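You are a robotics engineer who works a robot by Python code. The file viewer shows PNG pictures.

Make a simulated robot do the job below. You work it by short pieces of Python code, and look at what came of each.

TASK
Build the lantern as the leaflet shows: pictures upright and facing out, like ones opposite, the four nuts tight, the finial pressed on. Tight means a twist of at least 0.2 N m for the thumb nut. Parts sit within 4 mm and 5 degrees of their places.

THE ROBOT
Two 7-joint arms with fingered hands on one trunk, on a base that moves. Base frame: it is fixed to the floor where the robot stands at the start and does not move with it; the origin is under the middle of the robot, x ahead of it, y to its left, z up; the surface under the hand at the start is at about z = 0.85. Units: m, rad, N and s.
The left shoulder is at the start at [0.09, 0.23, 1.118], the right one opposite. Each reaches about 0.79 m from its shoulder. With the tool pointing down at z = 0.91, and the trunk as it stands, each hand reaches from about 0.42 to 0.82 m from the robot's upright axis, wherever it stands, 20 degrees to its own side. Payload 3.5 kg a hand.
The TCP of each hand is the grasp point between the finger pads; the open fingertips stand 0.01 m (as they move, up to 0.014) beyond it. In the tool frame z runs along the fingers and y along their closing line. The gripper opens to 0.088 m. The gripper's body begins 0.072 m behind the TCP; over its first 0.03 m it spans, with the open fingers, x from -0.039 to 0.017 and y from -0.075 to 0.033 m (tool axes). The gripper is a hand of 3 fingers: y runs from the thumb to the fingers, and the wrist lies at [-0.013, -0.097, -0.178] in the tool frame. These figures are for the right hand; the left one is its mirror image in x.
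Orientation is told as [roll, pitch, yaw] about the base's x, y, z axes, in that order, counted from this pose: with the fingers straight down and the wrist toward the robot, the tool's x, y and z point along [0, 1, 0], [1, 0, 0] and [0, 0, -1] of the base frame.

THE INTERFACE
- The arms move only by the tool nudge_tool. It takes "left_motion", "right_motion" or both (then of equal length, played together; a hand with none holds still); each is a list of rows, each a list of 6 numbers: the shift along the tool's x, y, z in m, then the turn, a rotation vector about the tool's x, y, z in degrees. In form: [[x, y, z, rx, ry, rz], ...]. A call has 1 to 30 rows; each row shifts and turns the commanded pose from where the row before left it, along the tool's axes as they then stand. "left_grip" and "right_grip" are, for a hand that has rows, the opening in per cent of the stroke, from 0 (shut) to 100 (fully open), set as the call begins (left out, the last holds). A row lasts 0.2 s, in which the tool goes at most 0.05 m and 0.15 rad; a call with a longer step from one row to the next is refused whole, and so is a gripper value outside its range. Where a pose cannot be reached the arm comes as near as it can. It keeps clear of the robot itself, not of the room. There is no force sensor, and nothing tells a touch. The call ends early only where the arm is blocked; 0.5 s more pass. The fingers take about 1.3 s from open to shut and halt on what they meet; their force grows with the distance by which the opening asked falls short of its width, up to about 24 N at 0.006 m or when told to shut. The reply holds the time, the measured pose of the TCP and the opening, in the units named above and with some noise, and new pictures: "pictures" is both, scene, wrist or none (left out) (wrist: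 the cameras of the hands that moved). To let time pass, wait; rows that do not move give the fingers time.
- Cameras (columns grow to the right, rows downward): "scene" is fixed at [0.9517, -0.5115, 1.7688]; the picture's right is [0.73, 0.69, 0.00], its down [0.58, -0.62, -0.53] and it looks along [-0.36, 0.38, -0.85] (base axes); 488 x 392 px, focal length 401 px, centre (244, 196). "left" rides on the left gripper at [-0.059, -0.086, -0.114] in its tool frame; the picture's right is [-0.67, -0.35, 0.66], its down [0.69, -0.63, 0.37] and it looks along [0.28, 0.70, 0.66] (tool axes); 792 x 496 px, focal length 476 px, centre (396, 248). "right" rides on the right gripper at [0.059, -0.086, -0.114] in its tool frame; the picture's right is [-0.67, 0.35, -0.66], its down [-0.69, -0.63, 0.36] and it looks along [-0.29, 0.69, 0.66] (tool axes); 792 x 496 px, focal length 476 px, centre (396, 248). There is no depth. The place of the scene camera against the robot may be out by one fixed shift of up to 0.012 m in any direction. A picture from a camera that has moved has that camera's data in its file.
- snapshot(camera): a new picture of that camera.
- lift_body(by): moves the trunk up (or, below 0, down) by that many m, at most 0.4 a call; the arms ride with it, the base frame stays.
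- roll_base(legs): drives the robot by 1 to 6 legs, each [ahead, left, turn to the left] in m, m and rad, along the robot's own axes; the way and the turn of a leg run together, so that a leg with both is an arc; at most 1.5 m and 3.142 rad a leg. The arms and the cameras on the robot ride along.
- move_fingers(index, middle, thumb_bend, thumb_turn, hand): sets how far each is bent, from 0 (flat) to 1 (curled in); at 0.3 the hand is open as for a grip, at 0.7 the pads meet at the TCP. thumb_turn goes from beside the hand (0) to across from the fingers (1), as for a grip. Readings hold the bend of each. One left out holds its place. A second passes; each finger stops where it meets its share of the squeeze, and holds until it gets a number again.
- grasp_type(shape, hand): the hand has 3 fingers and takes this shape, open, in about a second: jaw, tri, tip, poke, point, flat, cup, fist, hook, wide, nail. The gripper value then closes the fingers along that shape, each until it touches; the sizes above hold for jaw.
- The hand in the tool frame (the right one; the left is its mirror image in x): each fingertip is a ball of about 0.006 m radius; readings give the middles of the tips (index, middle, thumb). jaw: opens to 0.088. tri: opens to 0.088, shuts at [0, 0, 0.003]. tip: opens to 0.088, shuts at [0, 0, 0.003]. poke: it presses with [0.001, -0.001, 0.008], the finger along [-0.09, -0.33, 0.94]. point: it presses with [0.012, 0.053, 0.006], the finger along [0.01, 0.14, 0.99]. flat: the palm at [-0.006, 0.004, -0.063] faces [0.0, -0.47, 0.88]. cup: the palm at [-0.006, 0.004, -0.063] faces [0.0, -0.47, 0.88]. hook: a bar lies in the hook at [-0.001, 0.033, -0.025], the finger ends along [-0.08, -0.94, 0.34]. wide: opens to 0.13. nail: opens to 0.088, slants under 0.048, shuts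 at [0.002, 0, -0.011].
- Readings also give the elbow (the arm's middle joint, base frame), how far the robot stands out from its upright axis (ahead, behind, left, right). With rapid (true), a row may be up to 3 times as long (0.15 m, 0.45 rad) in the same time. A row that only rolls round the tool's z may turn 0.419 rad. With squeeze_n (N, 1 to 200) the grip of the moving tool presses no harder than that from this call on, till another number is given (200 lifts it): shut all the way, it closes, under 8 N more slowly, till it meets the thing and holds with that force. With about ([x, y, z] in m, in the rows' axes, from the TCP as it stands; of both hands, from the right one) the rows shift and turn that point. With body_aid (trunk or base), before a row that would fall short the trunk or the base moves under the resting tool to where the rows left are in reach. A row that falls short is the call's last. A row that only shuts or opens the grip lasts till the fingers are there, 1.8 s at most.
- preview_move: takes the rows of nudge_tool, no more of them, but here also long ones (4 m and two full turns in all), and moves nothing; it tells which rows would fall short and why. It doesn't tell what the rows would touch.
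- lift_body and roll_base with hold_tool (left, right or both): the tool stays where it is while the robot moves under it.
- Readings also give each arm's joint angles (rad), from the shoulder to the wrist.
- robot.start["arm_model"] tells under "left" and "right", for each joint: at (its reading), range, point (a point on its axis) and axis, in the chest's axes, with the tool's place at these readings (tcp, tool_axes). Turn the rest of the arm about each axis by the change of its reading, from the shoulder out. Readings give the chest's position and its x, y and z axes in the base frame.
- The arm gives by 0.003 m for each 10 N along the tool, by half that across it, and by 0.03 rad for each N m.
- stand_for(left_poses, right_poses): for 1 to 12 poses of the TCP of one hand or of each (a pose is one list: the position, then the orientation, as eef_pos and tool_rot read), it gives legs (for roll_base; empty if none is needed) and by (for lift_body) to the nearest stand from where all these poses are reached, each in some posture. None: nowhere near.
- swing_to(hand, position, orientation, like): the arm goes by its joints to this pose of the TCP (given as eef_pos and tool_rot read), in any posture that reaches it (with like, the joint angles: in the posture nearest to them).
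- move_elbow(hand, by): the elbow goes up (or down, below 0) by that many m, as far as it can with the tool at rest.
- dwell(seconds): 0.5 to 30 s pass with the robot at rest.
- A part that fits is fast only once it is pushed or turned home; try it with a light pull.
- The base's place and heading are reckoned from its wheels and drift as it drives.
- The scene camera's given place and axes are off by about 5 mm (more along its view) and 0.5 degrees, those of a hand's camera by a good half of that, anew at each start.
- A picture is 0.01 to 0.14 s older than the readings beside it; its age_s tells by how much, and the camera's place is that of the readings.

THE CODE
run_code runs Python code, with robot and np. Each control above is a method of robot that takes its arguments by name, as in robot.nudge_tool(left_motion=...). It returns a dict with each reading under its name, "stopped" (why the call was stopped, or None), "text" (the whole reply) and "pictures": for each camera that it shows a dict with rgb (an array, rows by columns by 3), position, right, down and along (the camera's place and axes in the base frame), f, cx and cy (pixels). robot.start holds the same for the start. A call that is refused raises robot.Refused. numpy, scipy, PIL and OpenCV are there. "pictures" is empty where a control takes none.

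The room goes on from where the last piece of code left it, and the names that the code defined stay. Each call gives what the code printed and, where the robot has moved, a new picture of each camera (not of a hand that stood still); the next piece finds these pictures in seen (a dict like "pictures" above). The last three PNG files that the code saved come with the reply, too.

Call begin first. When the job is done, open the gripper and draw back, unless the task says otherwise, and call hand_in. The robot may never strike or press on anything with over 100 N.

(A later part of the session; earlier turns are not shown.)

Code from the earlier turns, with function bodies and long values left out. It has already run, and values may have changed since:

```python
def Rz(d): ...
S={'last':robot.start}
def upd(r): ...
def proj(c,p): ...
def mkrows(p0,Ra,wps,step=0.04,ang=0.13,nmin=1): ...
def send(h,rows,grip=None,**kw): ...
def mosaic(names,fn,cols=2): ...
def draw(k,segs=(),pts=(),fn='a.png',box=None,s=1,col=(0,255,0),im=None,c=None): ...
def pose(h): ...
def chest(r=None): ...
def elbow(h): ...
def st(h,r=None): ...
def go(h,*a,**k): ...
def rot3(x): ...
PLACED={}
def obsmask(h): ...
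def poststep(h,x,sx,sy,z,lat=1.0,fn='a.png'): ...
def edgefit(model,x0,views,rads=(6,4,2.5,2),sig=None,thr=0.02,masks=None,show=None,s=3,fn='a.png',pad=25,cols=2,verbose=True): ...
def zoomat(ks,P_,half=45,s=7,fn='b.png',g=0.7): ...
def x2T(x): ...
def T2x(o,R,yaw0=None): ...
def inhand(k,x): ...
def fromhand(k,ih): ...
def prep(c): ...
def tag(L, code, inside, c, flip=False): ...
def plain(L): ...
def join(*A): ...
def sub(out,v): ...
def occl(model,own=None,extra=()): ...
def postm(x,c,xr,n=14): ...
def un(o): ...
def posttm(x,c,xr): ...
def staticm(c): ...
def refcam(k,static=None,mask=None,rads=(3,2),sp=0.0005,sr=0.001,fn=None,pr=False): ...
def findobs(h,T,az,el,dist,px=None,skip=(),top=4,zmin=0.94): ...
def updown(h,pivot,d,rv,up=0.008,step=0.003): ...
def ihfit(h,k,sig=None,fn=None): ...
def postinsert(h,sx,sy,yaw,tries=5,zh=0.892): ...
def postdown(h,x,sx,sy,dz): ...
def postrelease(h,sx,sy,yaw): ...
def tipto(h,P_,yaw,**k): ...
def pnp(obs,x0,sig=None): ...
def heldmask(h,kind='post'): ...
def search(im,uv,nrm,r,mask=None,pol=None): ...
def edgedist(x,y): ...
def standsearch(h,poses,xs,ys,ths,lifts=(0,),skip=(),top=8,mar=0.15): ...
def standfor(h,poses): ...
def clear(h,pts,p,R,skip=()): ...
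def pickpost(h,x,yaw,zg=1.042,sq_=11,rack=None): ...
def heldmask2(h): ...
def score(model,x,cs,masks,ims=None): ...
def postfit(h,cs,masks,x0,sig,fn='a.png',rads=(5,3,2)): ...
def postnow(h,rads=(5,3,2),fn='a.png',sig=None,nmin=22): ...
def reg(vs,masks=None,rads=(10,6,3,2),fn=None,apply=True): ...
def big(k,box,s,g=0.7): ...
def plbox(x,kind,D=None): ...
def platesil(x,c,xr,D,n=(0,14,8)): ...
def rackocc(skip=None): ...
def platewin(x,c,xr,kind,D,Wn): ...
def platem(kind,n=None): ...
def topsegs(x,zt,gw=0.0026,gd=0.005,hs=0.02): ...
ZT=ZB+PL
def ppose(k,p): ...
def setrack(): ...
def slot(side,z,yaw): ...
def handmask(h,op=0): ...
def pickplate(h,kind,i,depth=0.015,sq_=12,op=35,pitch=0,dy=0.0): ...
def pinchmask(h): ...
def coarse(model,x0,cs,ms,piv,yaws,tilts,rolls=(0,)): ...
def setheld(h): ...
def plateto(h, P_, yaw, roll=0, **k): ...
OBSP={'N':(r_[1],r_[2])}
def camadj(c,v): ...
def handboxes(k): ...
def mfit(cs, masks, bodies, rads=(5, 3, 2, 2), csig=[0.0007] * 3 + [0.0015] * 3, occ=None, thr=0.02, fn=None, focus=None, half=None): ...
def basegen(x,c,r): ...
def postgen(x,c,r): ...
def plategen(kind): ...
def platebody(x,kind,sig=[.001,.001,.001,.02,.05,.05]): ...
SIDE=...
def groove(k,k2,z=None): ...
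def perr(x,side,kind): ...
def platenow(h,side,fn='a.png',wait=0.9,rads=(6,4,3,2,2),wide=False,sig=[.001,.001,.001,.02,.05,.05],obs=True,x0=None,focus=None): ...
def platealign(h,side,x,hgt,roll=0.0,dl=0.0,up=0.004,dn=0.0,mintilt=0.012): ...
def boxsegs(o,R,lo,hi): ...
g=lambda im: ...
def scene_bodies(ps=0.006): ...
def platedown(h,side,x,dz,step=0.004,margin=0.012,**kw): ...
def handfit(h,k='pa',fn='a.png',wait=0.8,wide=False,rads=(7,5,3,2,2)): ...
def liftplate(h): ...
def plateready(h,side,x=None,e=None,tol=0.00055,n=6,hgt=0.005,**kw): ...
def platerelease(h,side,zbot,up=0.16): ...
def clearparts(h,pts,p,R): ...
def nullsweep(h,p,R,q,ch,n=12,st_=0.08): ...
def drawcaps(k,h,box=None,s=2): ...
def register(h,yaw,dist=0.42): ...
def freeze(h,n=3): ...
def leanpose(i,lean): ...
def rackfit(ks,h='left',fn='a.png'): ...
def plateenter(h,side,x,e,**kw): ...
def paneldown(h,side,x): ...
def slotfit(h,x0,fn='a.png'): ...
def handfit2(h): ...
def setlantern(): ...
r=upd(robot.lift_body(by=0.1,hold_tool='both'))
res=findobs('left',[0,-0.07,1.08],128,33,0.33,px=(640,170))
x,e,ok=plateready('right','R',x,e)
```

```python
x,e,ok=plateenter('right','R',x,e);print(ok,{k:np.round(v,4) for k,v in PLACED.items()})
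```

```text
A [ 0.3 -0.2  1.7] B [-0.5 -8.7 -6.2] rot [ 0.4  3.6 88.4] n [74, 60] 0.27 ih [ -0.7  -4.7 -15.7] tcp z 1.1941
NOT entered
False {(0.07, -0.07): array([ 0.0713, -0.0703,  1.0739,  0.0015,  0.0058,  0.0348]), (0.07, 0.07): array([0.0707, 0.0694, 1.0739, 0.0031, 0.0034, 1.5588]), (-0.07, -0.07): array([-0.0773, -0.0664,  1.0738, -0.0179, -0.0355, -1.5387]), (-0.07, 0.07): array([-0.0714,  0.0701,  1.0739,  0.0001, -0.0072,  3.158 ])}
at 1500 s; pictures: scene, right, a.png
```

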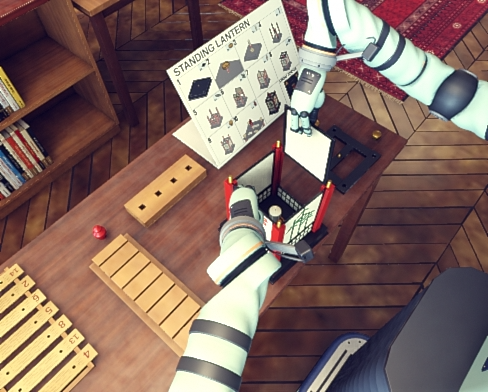

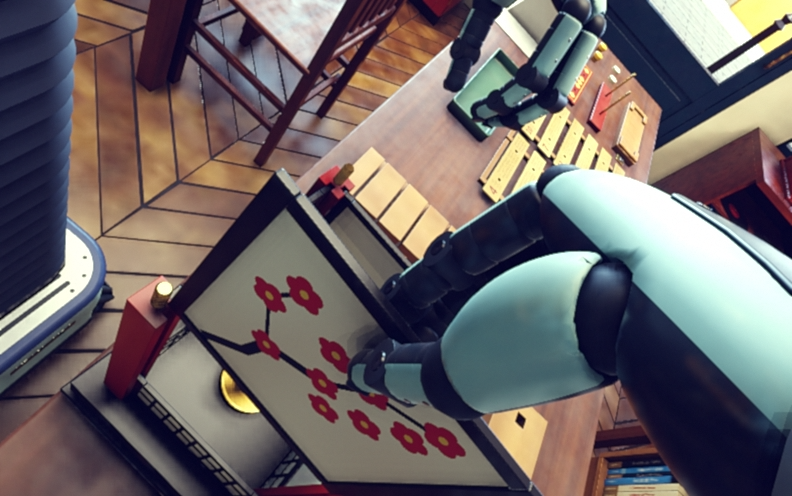

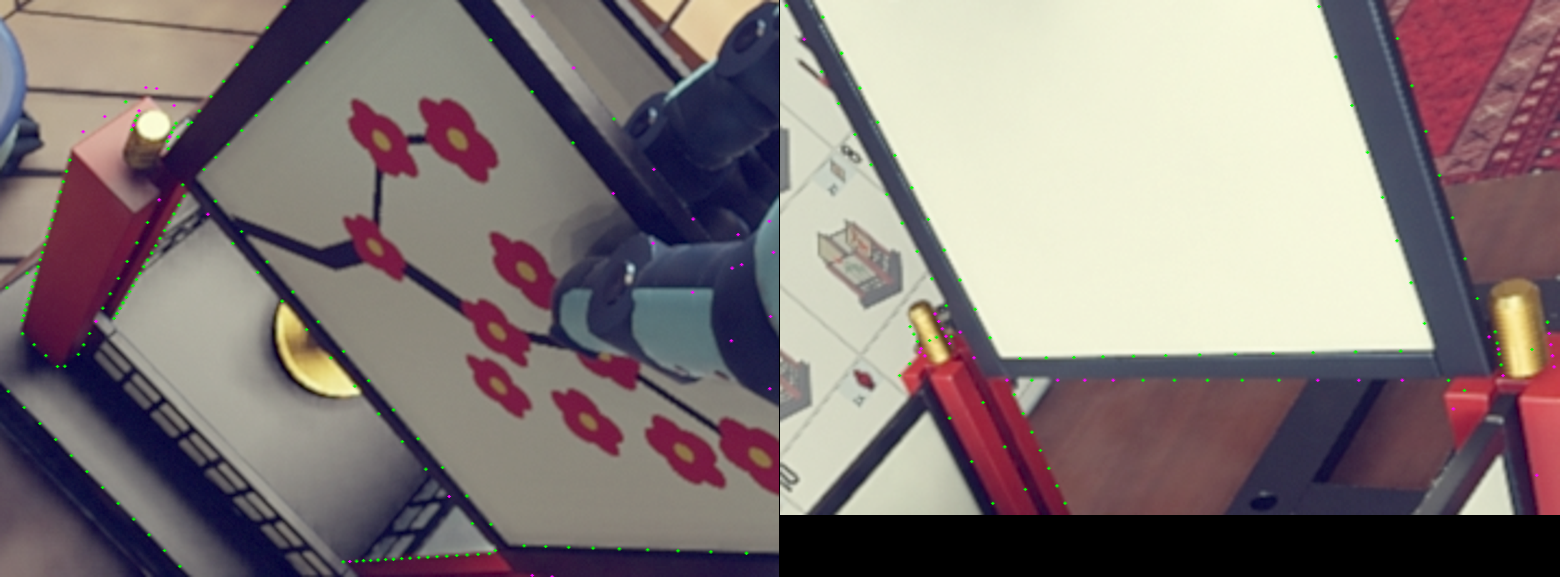

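```python
p,R=pose('right')
send('right',mkrows(p,R,[(p+[0.001,0,0.008],R),(p+[0.005,-0.001,0.018],R)],0.002))
x,e=platenow('right','R');print({k:np.round(v,4) for k,v in PLACED.items()})
```

```text
A [ 0.3  3.8 16.6] B [-0.4  0.2 13.2] rot [ 1.   1.5 88.1] n [74, 56] 0.25 ih [  0.2  -4.7 -15.1] tcp z 1.2116
{(0.07, -0.07): array([ 0.0709, -0.0704,  1.0739,  0.0019,  0.0041,  0.0331]), (0.07, 0.07): array([0.0706, 0.0693, 1.0739, 0.0036, 0.0028, 1.5596]), (-0.07, -0.07): array([-0.0725, -0.0661,  1.0739, -0.0194, -0.012 , -1.5441]), (-0.07, 0.07): array([-0.0701,  0.07  ,  1.0739,  0.0004, -0.001 ,  3.1512])}
at 1503 s; pictures: scene, right, a.png
```

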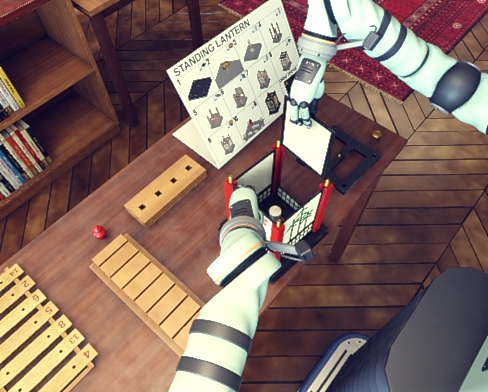

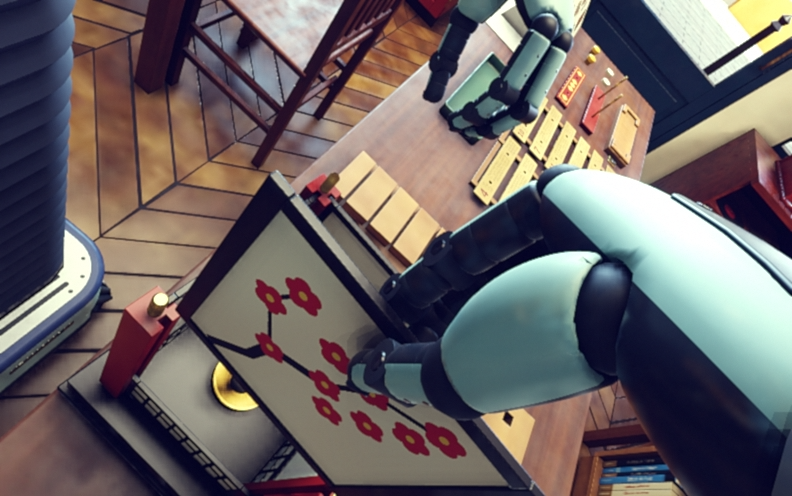

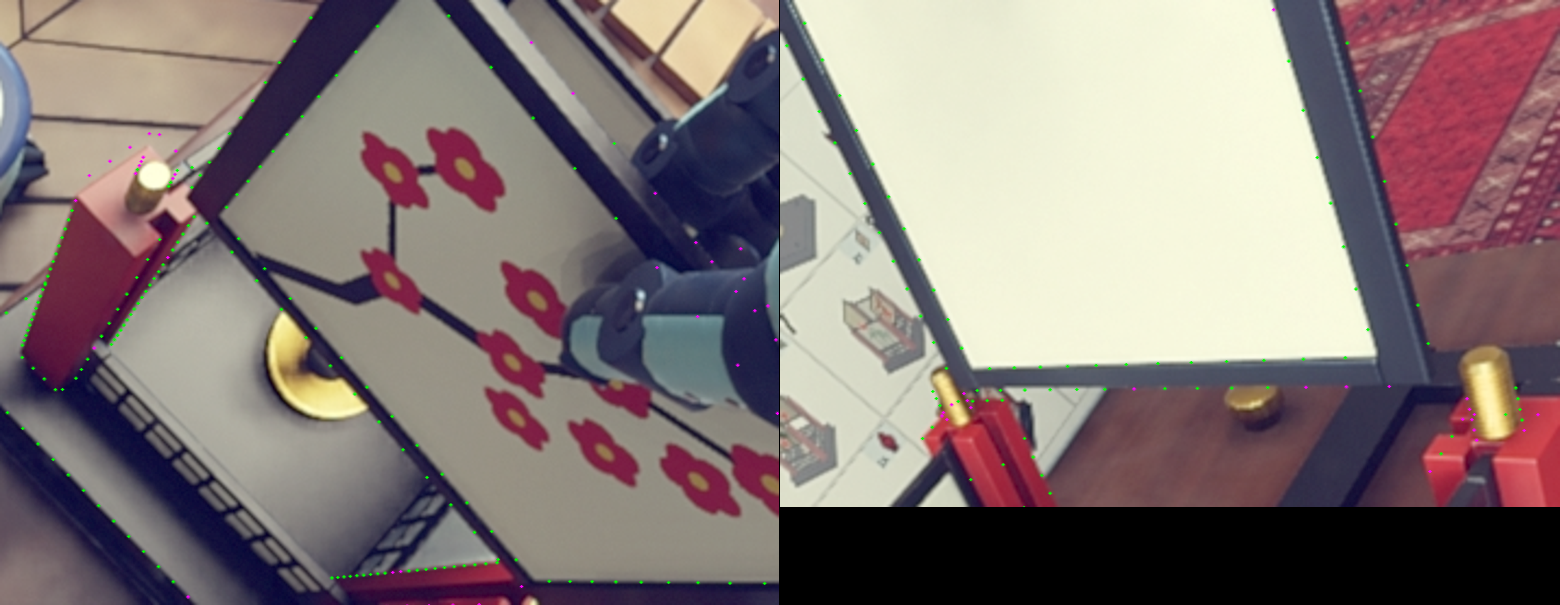

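```python
def topsegs(k):
    x=PLACED[k];R=rot3(x[3:6]);a=0.011
    c=[x[:3]+R@[i*a,j*a,0] for i,j in ((1,1),(1,-1),(-1,-1),(-1,1))]
    return [(c[i],c[(i+1)%4]) for i in range(4)]+[(x[:3],x[:3]+R@[0,0,0.018])]
out=[]
for k in [(-0.07,-0.07),(0.07,-0.07)]:
  for c in S['cs']:
    u,v=proj(c,np.r_[k,ZT]);im=draw(None,segs=topsegs(k),fn=None,box=[u-45,v-45,u+45,v+45],s=6,c=c);out.append((255*(im/255.)**0.7).astype(np.uint8))
mosaic(out,'b.png',2)
```

```text
at 1503 s; pictures: b.png
```

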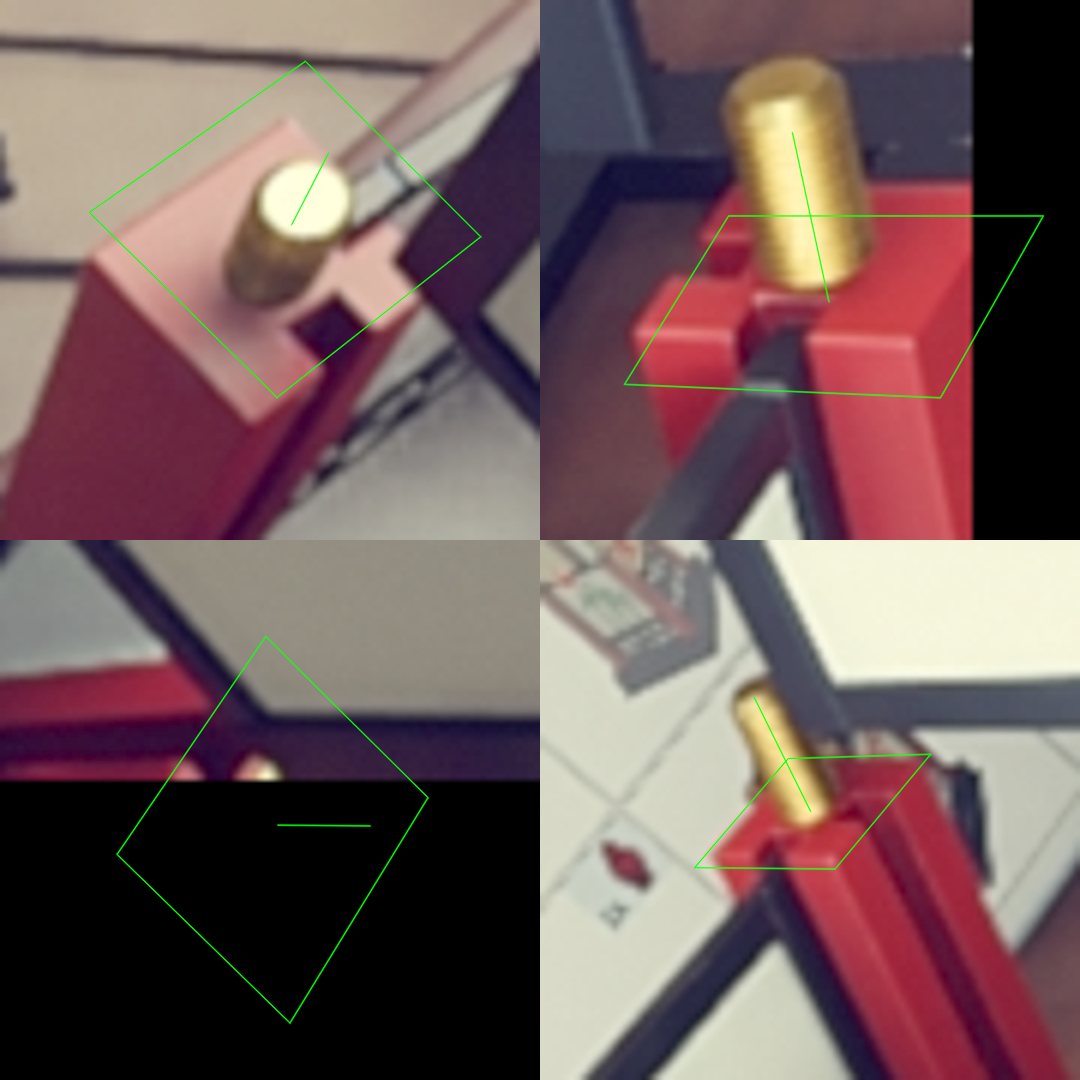

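```python
k=(-0.07,-0.07);PLACED[k]=ppose(k,np.array([-0.002,-0.001,0.]))
x,e=platenow('right','R',rads=(8,6,4,3,2,2));print({k:np.round(v,4) for k,v in PLACED.items()},[(b['name'],b['n']) for b in S['B']])
def topsegs(k):
    x=PLACED[k];R=rot3(x[3:6]);a=0.010
    c=[x[:3]+R@[i*a,j*a,0] for i,j in ((1,1),(1,-1),(-1,-1),(-1,1))]
    return [(c[i],c[(i+1)%4]) for i in range(4)]+[(x[:3],x[:3]+R@[0,0,0.018])]
def showtops(ks,fn='b.png'):
  out=[]
  for k in ks:
   for c in S['cs']:
    u,v=proj(c,np.r_[k,ZT]);im=draw(None,segs=topsegs(k),fn=None,box=[u-45,v-45,u+45,v+45],s=6,c=c);out.append((255*(im/255.)**0.7).astype(np.uint8))
  mosaic(out,fn,2)
showtops(SIDE['R'])
```

```text
A [-0.3  3.4 16.6] B [-0.4  0.1 13.3] rot [ 1.   1.5 88.1] n [74, 58] 0.3 ih [  0.2  -4.6 -15.1] tcp z 1.2116
{(0.07, -0.07): array([ 0.071 , -0.0705,  1.0739,  0.0026,  0.0047,  0.0329]), (0.07, 0.07): array([0.0704, 0.0693, 1.0739, 0.0036, 0.0019, 1.5586]), (-0.07, -0.07): array([-0.0721, -0.0667,  1.0739, -0.0159, -0.0099, -1.5427]), (-0.07, 0.07): array([-0.07  ,  0.0699,  1.0739,  0.0011, -0.0006,  3.1512])} [('base', [20, 3]), ((0.07, -0.07), [19, 48]), ((0.07, 0.07), [0, 31]), ((-0.07, -0.07), [54, 12]), ((-0.07, 0.07), [17, 24]), ('Ns', [0, 0]), ('Ls', [0, 0]), ('Fs', [0, 0]), ('Rs', [0, 0]), ('Fp', [0, 0]), ('Np', [0, 0]), ('Lp', [0, 0]), ('pl', [74, 58])]
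at 1504 s; pictures: scene, a.png, b.png
```

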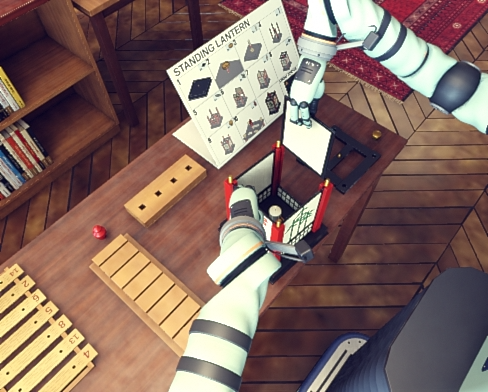

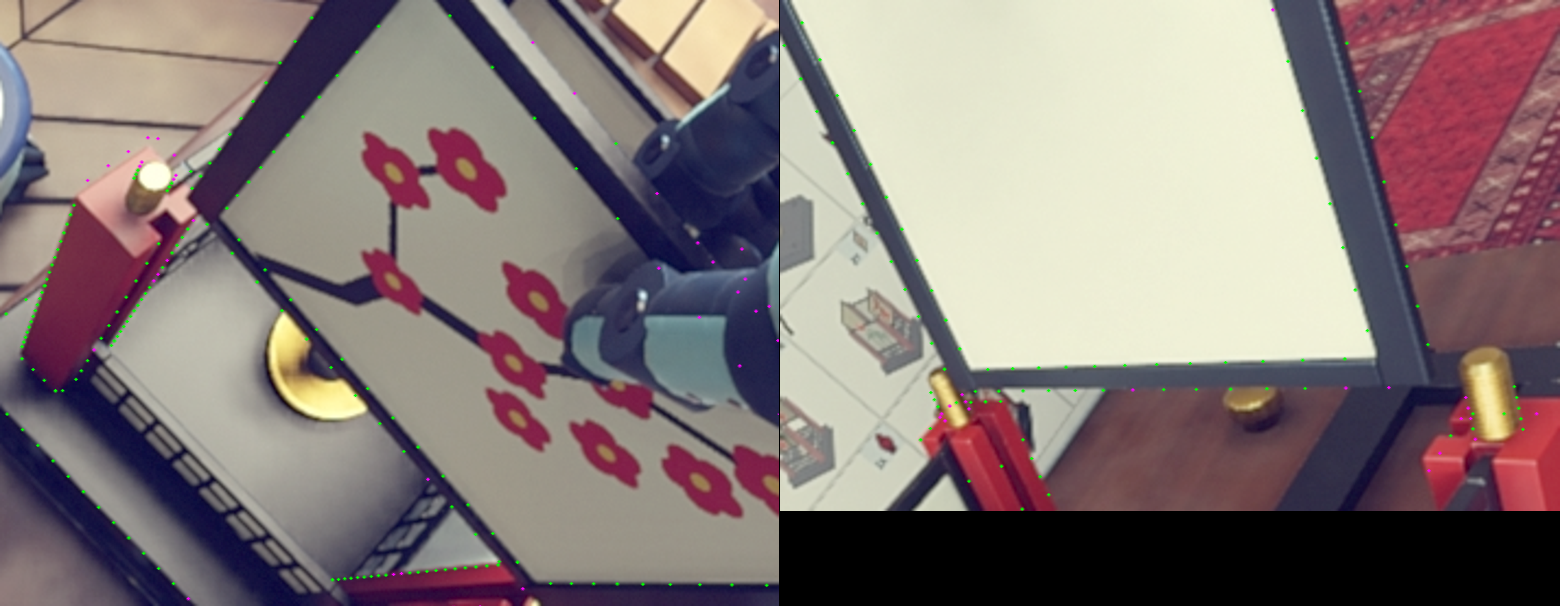

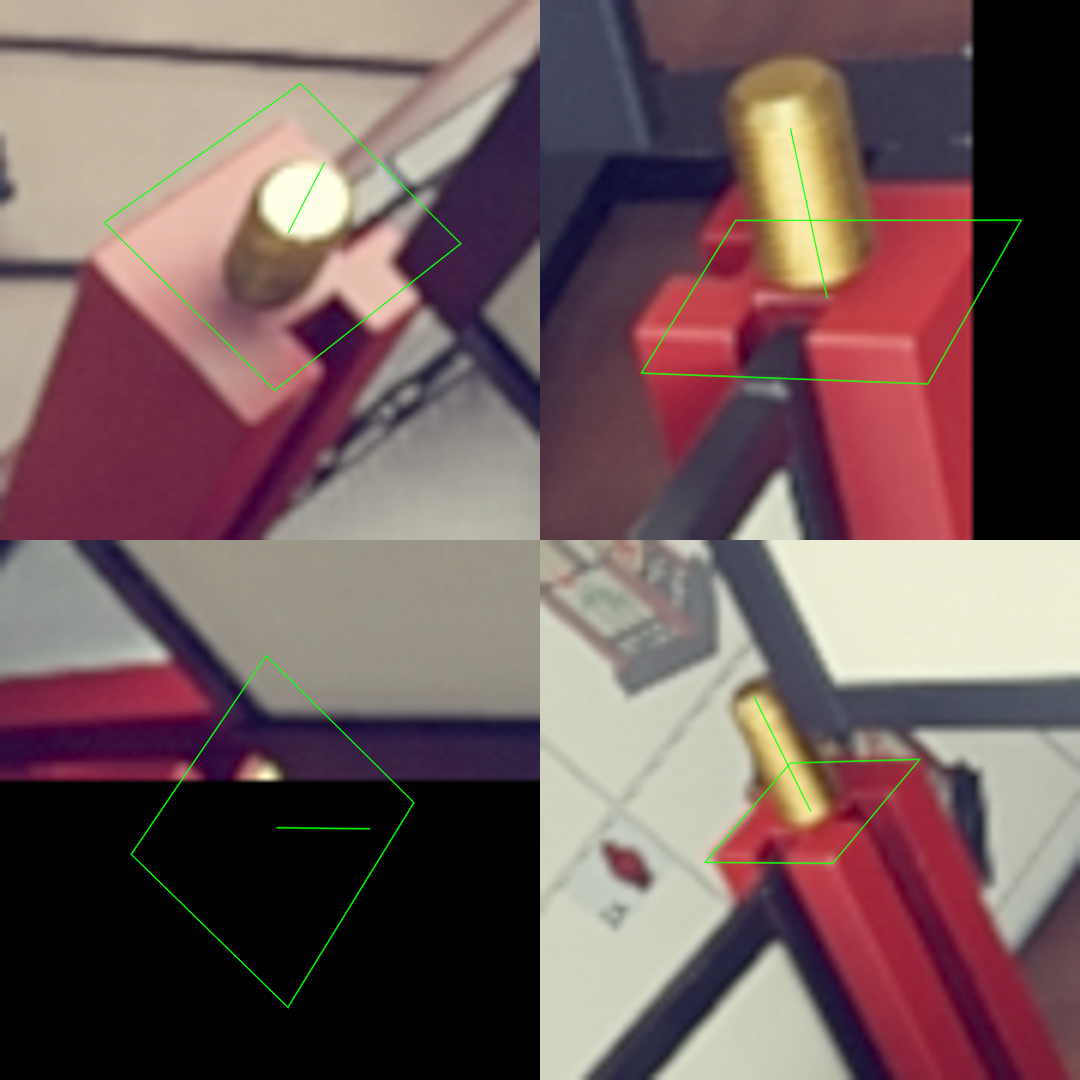

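```python
from scipy.optimize import least_squares
k=(-0.07,-0.07);cs=S['cs']
def crop0(c,P_,half=45):
    u,v=proj(c,P_);return np.array([int(round(u-half)),int(round(v-half))])
def unz(c,P_,uv,s=6,half=45): return crop0(c,P_,half)+(np.array(uv)+0.5)/s-0.5
P0=np.r_[k,ZT]
obs=[(0,(-1,-1),(92,257)),(0,(-1,1),(290,120)),(0,(1,1),(420,300)),(0,(1,-1),(255,425)),(1,(1,1),(98,330)),(1,(-1,1),(375,340))]
def res(z):
    R=Rz(z[3]);o=[]
    for j,(a,b),uv in obs: o+=list(proj(cs[j],z[:3]+R@[a*z[4],b*z[4],0])-unz(cs[j],P0,uv))
    o+=list(proj(cs[0],z[:3]+[0,0,z[5]])-unz(cs[0],P0,(305,200)));o+=list(proj(cs[1],z[:3]+[0,0,z[5]])-unz(cs[1],P0,(245,88)))
    return o
r=least_squares(res,[-0.07,-0.07,ZT,0,0.01,0.018],x_scale=[.001,.001,.001,1,.001,.001]);print(r.x,np.round(r.fun,1))
print(S['cacc'].round(4))
```

```text
[-0.0704 -0.0704  1.0745 -0.5208  0.0095  0.0185] [-0.4 -0.  -0.8  1.1  2.  -2.4 -1.6 -0.2  0.7  0.2 -1.4  0.4 -0.6  0.6 -0.6 -0.2]
[-0.0005 -0.0008 -0.0002  0.0011  0.0001  0.0008 -0.0003 -0.0002  0.     -0.0029  0.0016 -0.0002]
at 1504 s; pictures: none, as the robot has not moved
```

```python
_scene_bodies=scene_bodies
PIN={(-0.07,-0.07):ppose((-0.07,-0.07),np.array([-0.0004,-0.0004,-0.005]))}
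def scene_bodies(ps=0.006):
    B=_scene_bodies(ps)
    for b in B:
        if b['name'] in PIN: b['x']=PIN[b['name']].copy();b['sig']=np.array([1e-5,1e-5,1e-5,2e-4,2e-4,1e-3]);PLACED[b['name']]=b['x']
    return B
x,e=platenow('right','R');showtops(SIDE['R']);print([(b['name'],b['n']) for b in S['B']],S['cacc'].round(4))
```

```text
A [-4.2  1.6 16. ] B [-0.2  0.3 12.8] rot [ 1.   1.4 88. ] n [73, 59] 0.25 ih [  0.3  -4.4 -14.8] tcp z 1.2116
[('base', [19, 3]), ((0.07, -0.07), [19, 50]), ((0.07, 0.07), [0, 29]), ((-0.07, -0.07), [54, 18]), ((-0.07, 0.07), [14, 23]), ('Ns', [0, 0]), ('Ls', [0, 0]), ('Fs', [0, 0]), ('Rs', [0, 0]), ('Fp', [0, 0]), ('Np', [0, 0]), ('Lp', [0, 0]), ('pl', [73, 59])] [-0.0006 -0.0008 -0.0005  0.0012  0.0005  0.0009 -0.0003 -0.0004 -0.0008 -0.0023  0.0008 -0.0006]
at 1505 s; pictures: scene, a.png, b.png
```

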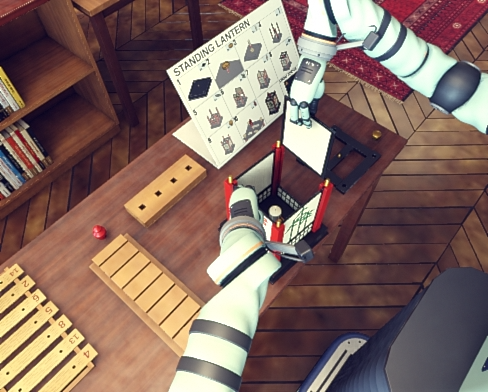

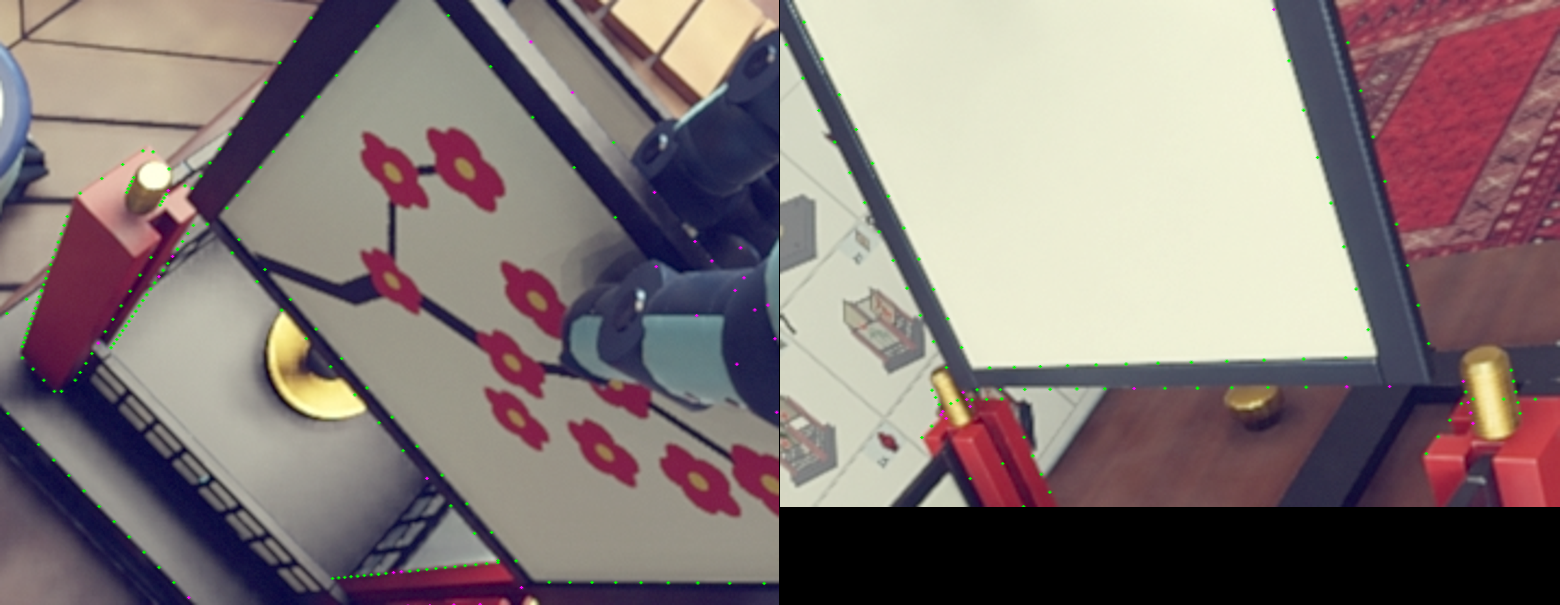

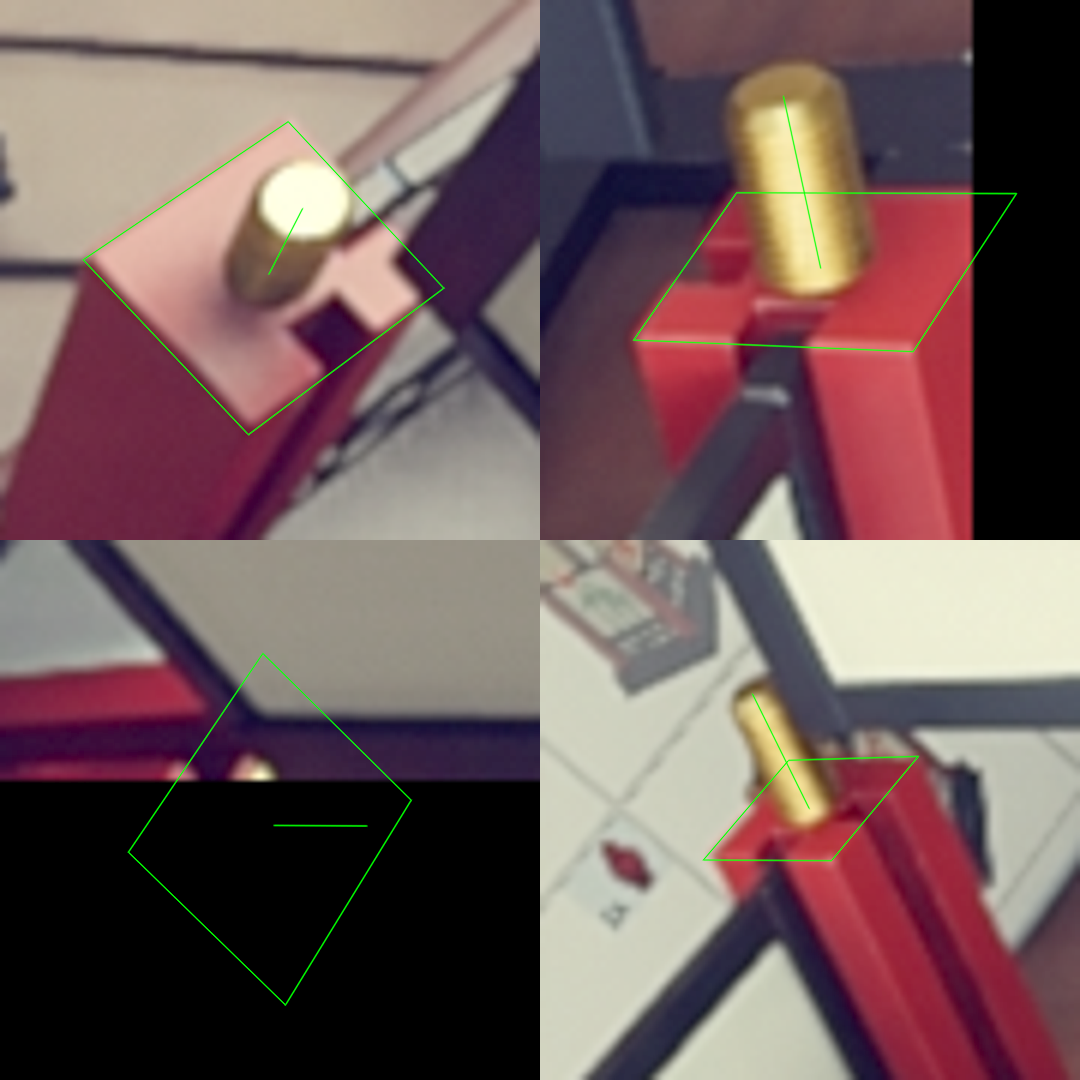

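```python
platealign('right','R',x,0.010);x,e=platenow('right','R')
x,e,ok=plateready('right','R',x,e);print(ok,{k:np.round(v,4) for k,v in PLACED.items()});showtops(SIDE['R'])
```

```text
A [-0.7  0.4  9.2] B [-0.6 -0.9  9. ] rot [ 0.1  0.1 89.8] n [73, 58] 0.27 ih [  0.2  -4.5 -14.9] tcp z 1.206
  A [0.2 0.4 5.8] B [ 0.4 -0.7  5.6] rot [ 0.1  0.1 89.8] n [73, 54] 0.31 ih [  0.2  -4.5 -14.8] tcp z 1.203
True {(0.07, -0.07): array([ 0.0707, -0.0704,  1.0739,  0.0024,  0.0034,  0.0278]), (0.07, 0.07): array([0.07  , 0.0693, 1.0739, 0.0036, 0.0002, 1.557 ]), (-0.07, -0.07): array([-0.0704, -0.0704,  1.0739,  0.002 , -0.002 , -1.5757]), (-0.07, 0.07): array([-0.0702,  0.0701,  1.0739,  0.0001, -0.0017,  3.1524])}
at 1510 s; pictures: scene, right, a.png, b.png
```

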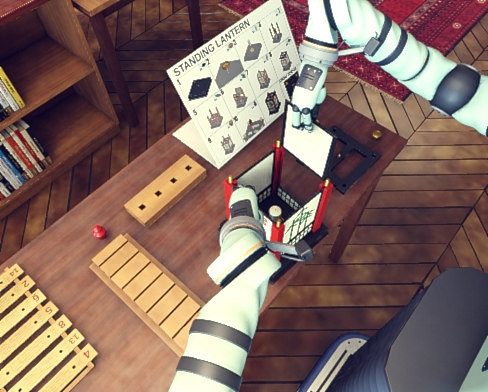

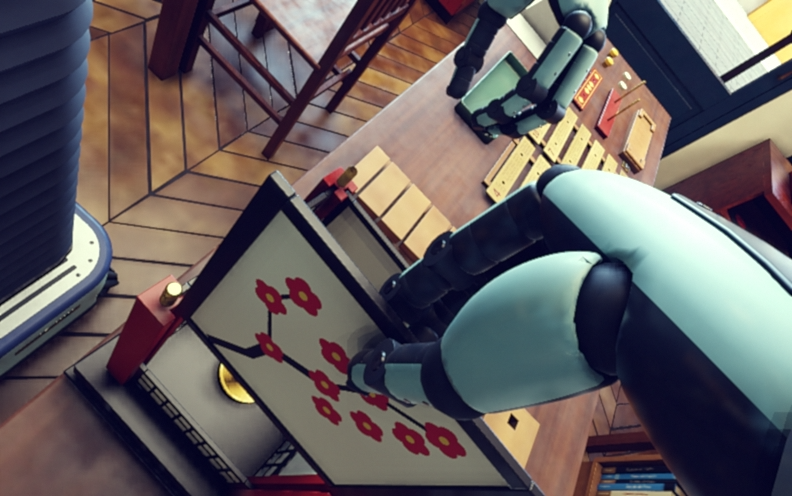

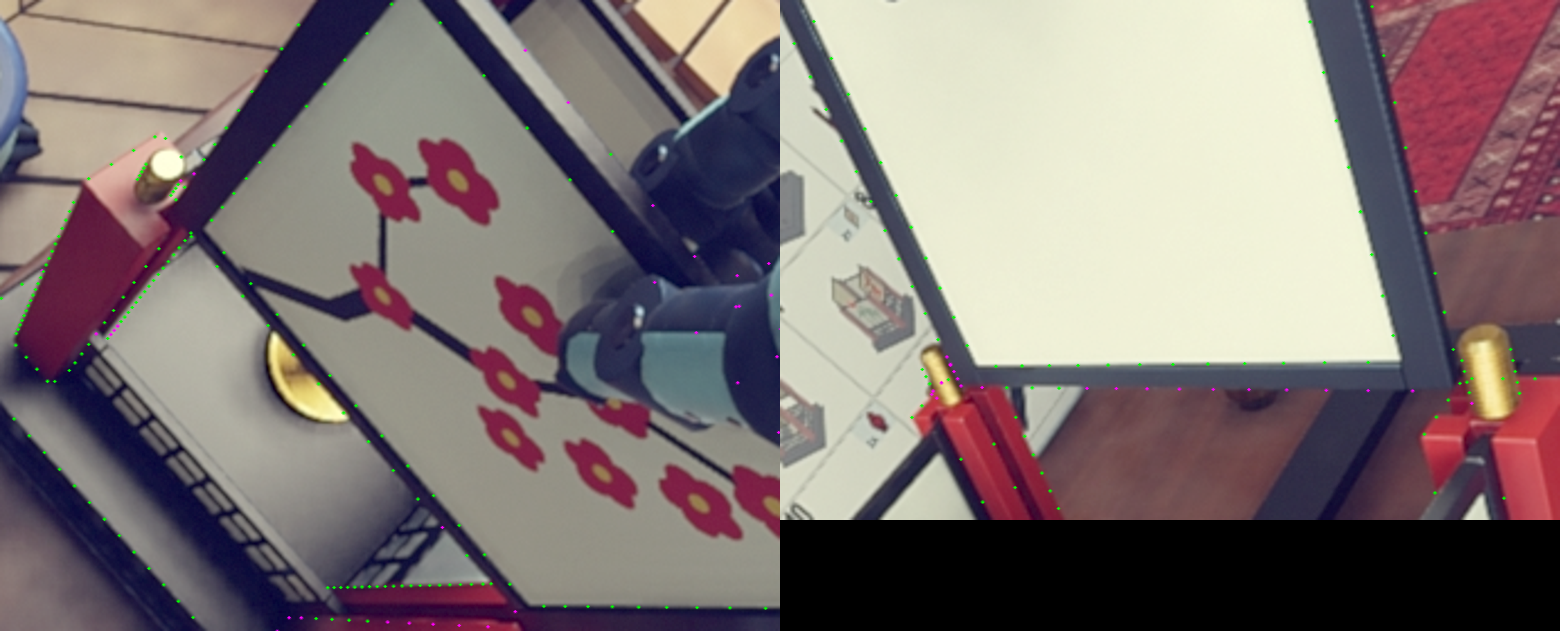

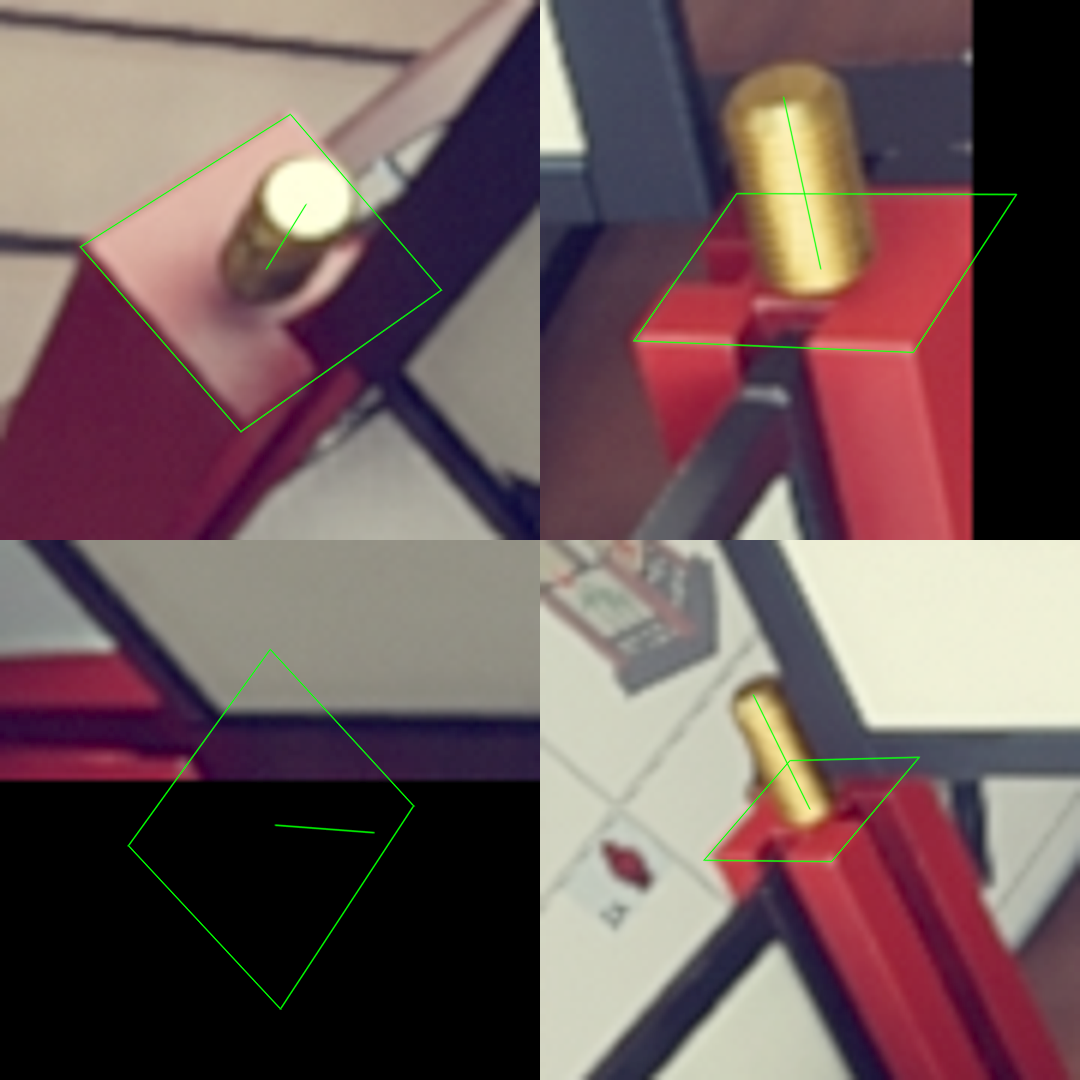

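```python
x,e,ok=plateenter('right','R',x,e);print(ok,{k:np.round(v,4) for k,v in PLACED.items()});showtops(SIDE['R'])
```

```text
A [ 0.   7.1 -6.9] B [0.8 1.4 1.4] rot [-0.  -3.8 89.4] n [67, 60] 0.27 ih [  1.7  -4.2 -15.3] tcp z 1.1937
NOT entered
False {(0.07, -0.07): array([ 0.0754, -0.0708,  1.0738,  0.0043,  0.0262,  0.0235]), (0.07, 0.07): array([0.0714, 0.0693, 1.0739, 0.0034, 0.0071, 1.564 ]), (-0.07, -0.07): array([-0.0704, -0.0704,  1.0739,  0.002 , -0.002 , -1.5756]), (-0.07, 0.07): array([-0.0703,  0.0699,  1.0739,  0.0008, -0.0021,  3.1496])}
at 1512 s; pictures: scene, right, a.png, b.png
```

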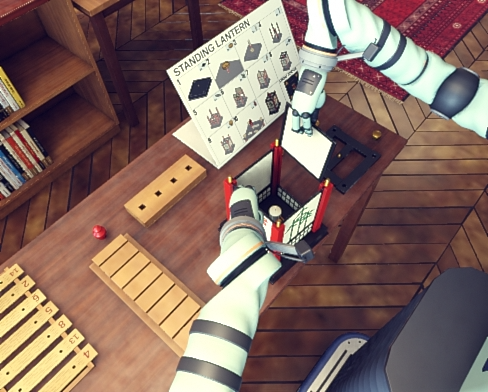

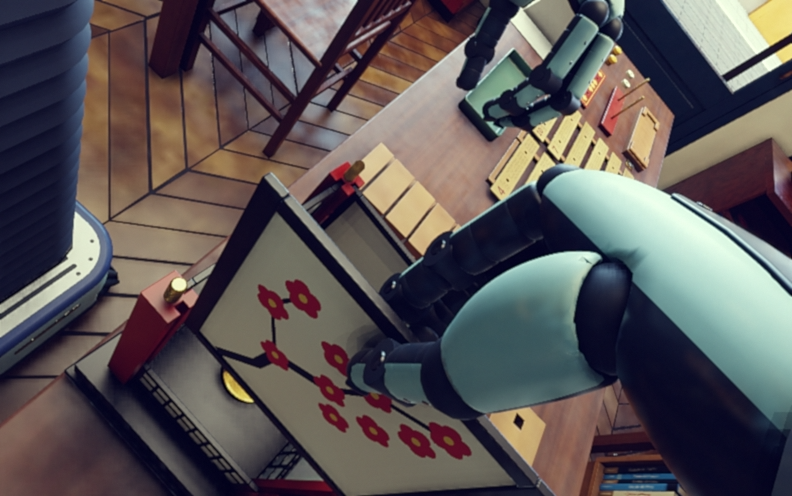

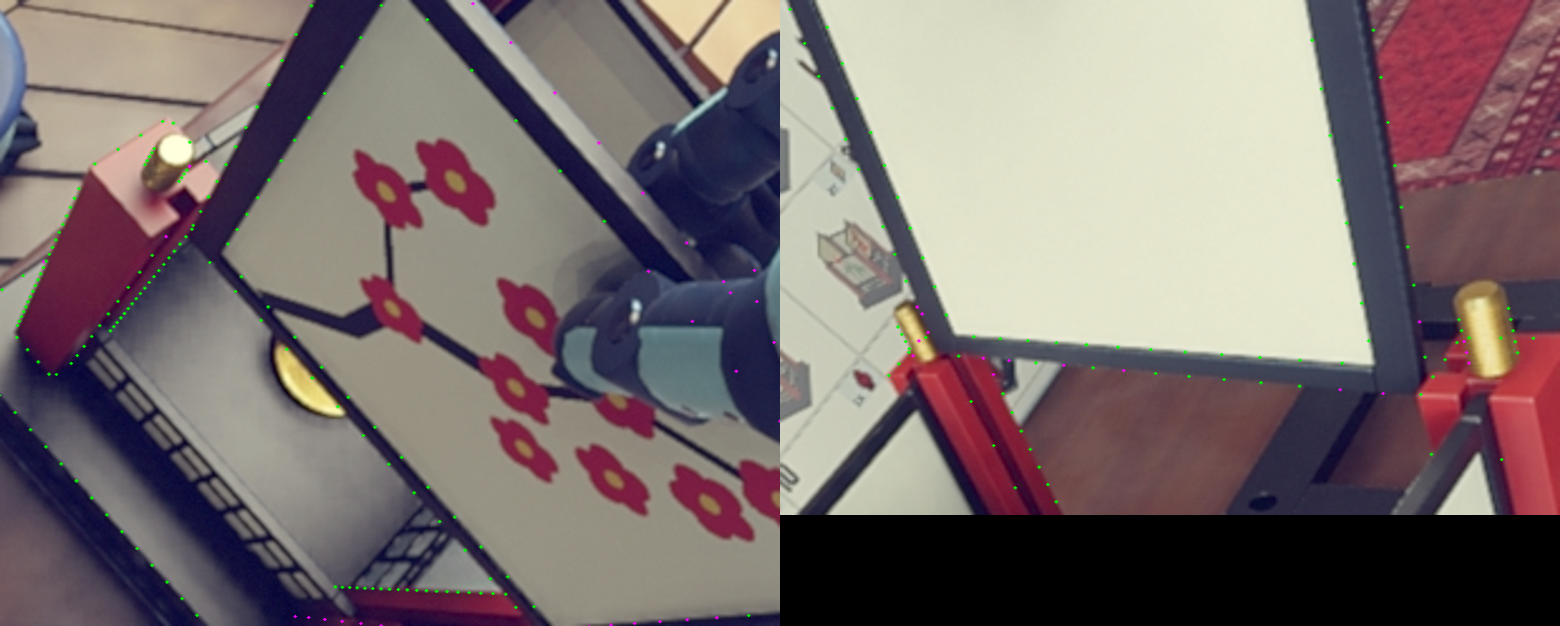

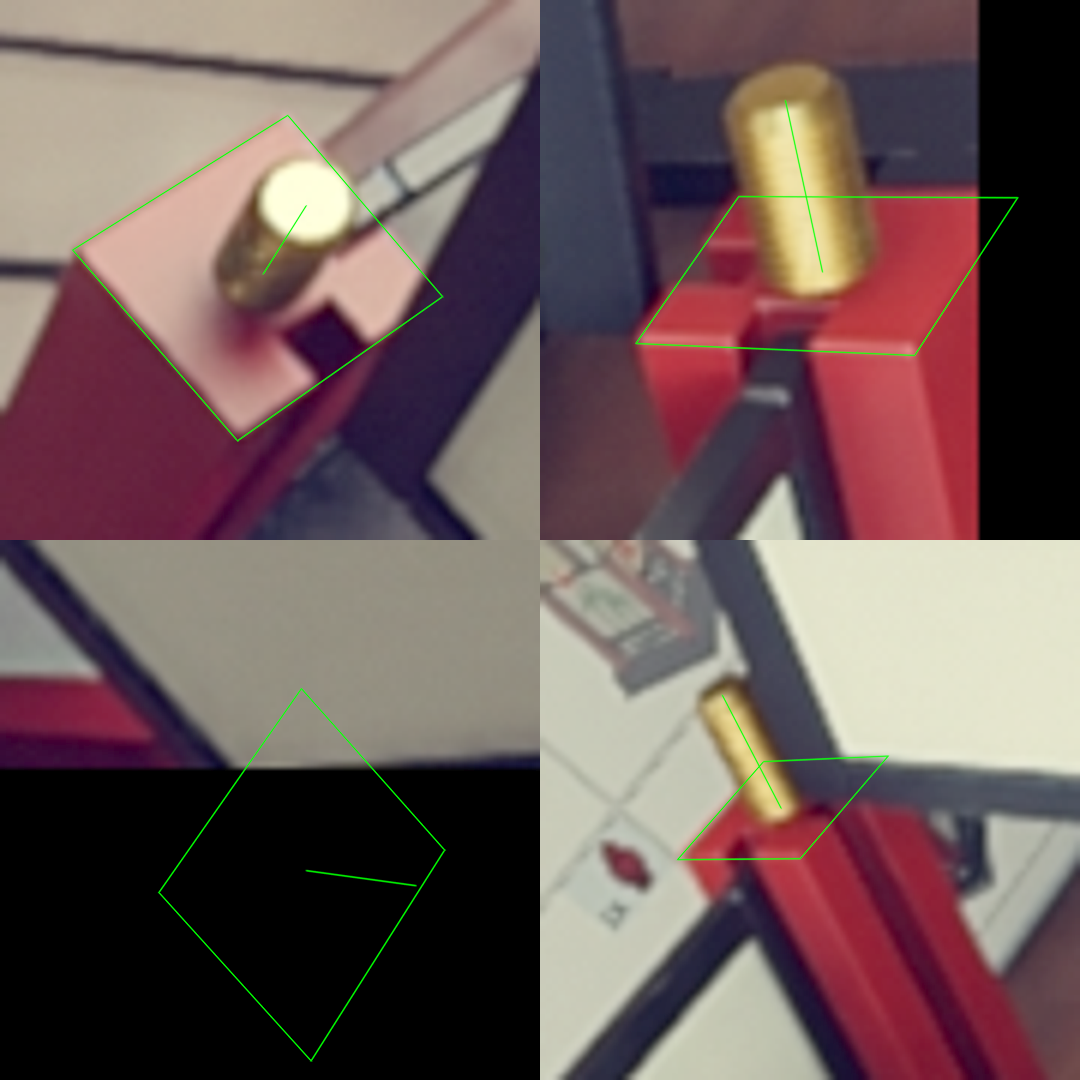

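```python
p,R=pose('right');PR0=(p.copy(),R.copy())
send('right',mkrows(p,R,[(p+[-0.001,0,0.008],R),(p+[-0.004,0,0.018],R),(p+[-0.004,0,0.036],R),(p+[0.025,0.012,0.036],R)],0.003))
x,e=platenow('right','R');print({k:np.round(v,4) for k,v in PLACED.items()});showtops(SIDE['R'])
```

```text
A [-12.4  26.7  31.1] B [-11.3  25.   32.1] rot [ 0.3 -0.5 89.3] n [72, 59] 0.31 ih [  0.5  -4.8 -15.1] tcp z 1.2281
{(0.07, -0.07): array([ 0.0713, -0.0707,  1.0739,  0.0033,  0.006 ,  0.028 ]), (0.07, 0.07): array([0.0708, 0.069 , 1.0739, 0.0053, 0.0043, 1.562 ]), (-0.07, -0.07): array([-0.0704, -0.0704,  1.0739,  0.002 , -0.002 , -1.5757]), (-0.07, 0.07): array([-0.0703,  0.0698,  1.0739,  0.0015, -0.0017,  3.1513])}
at 1518 s; pictures: scene, right, a.png, b.png
```

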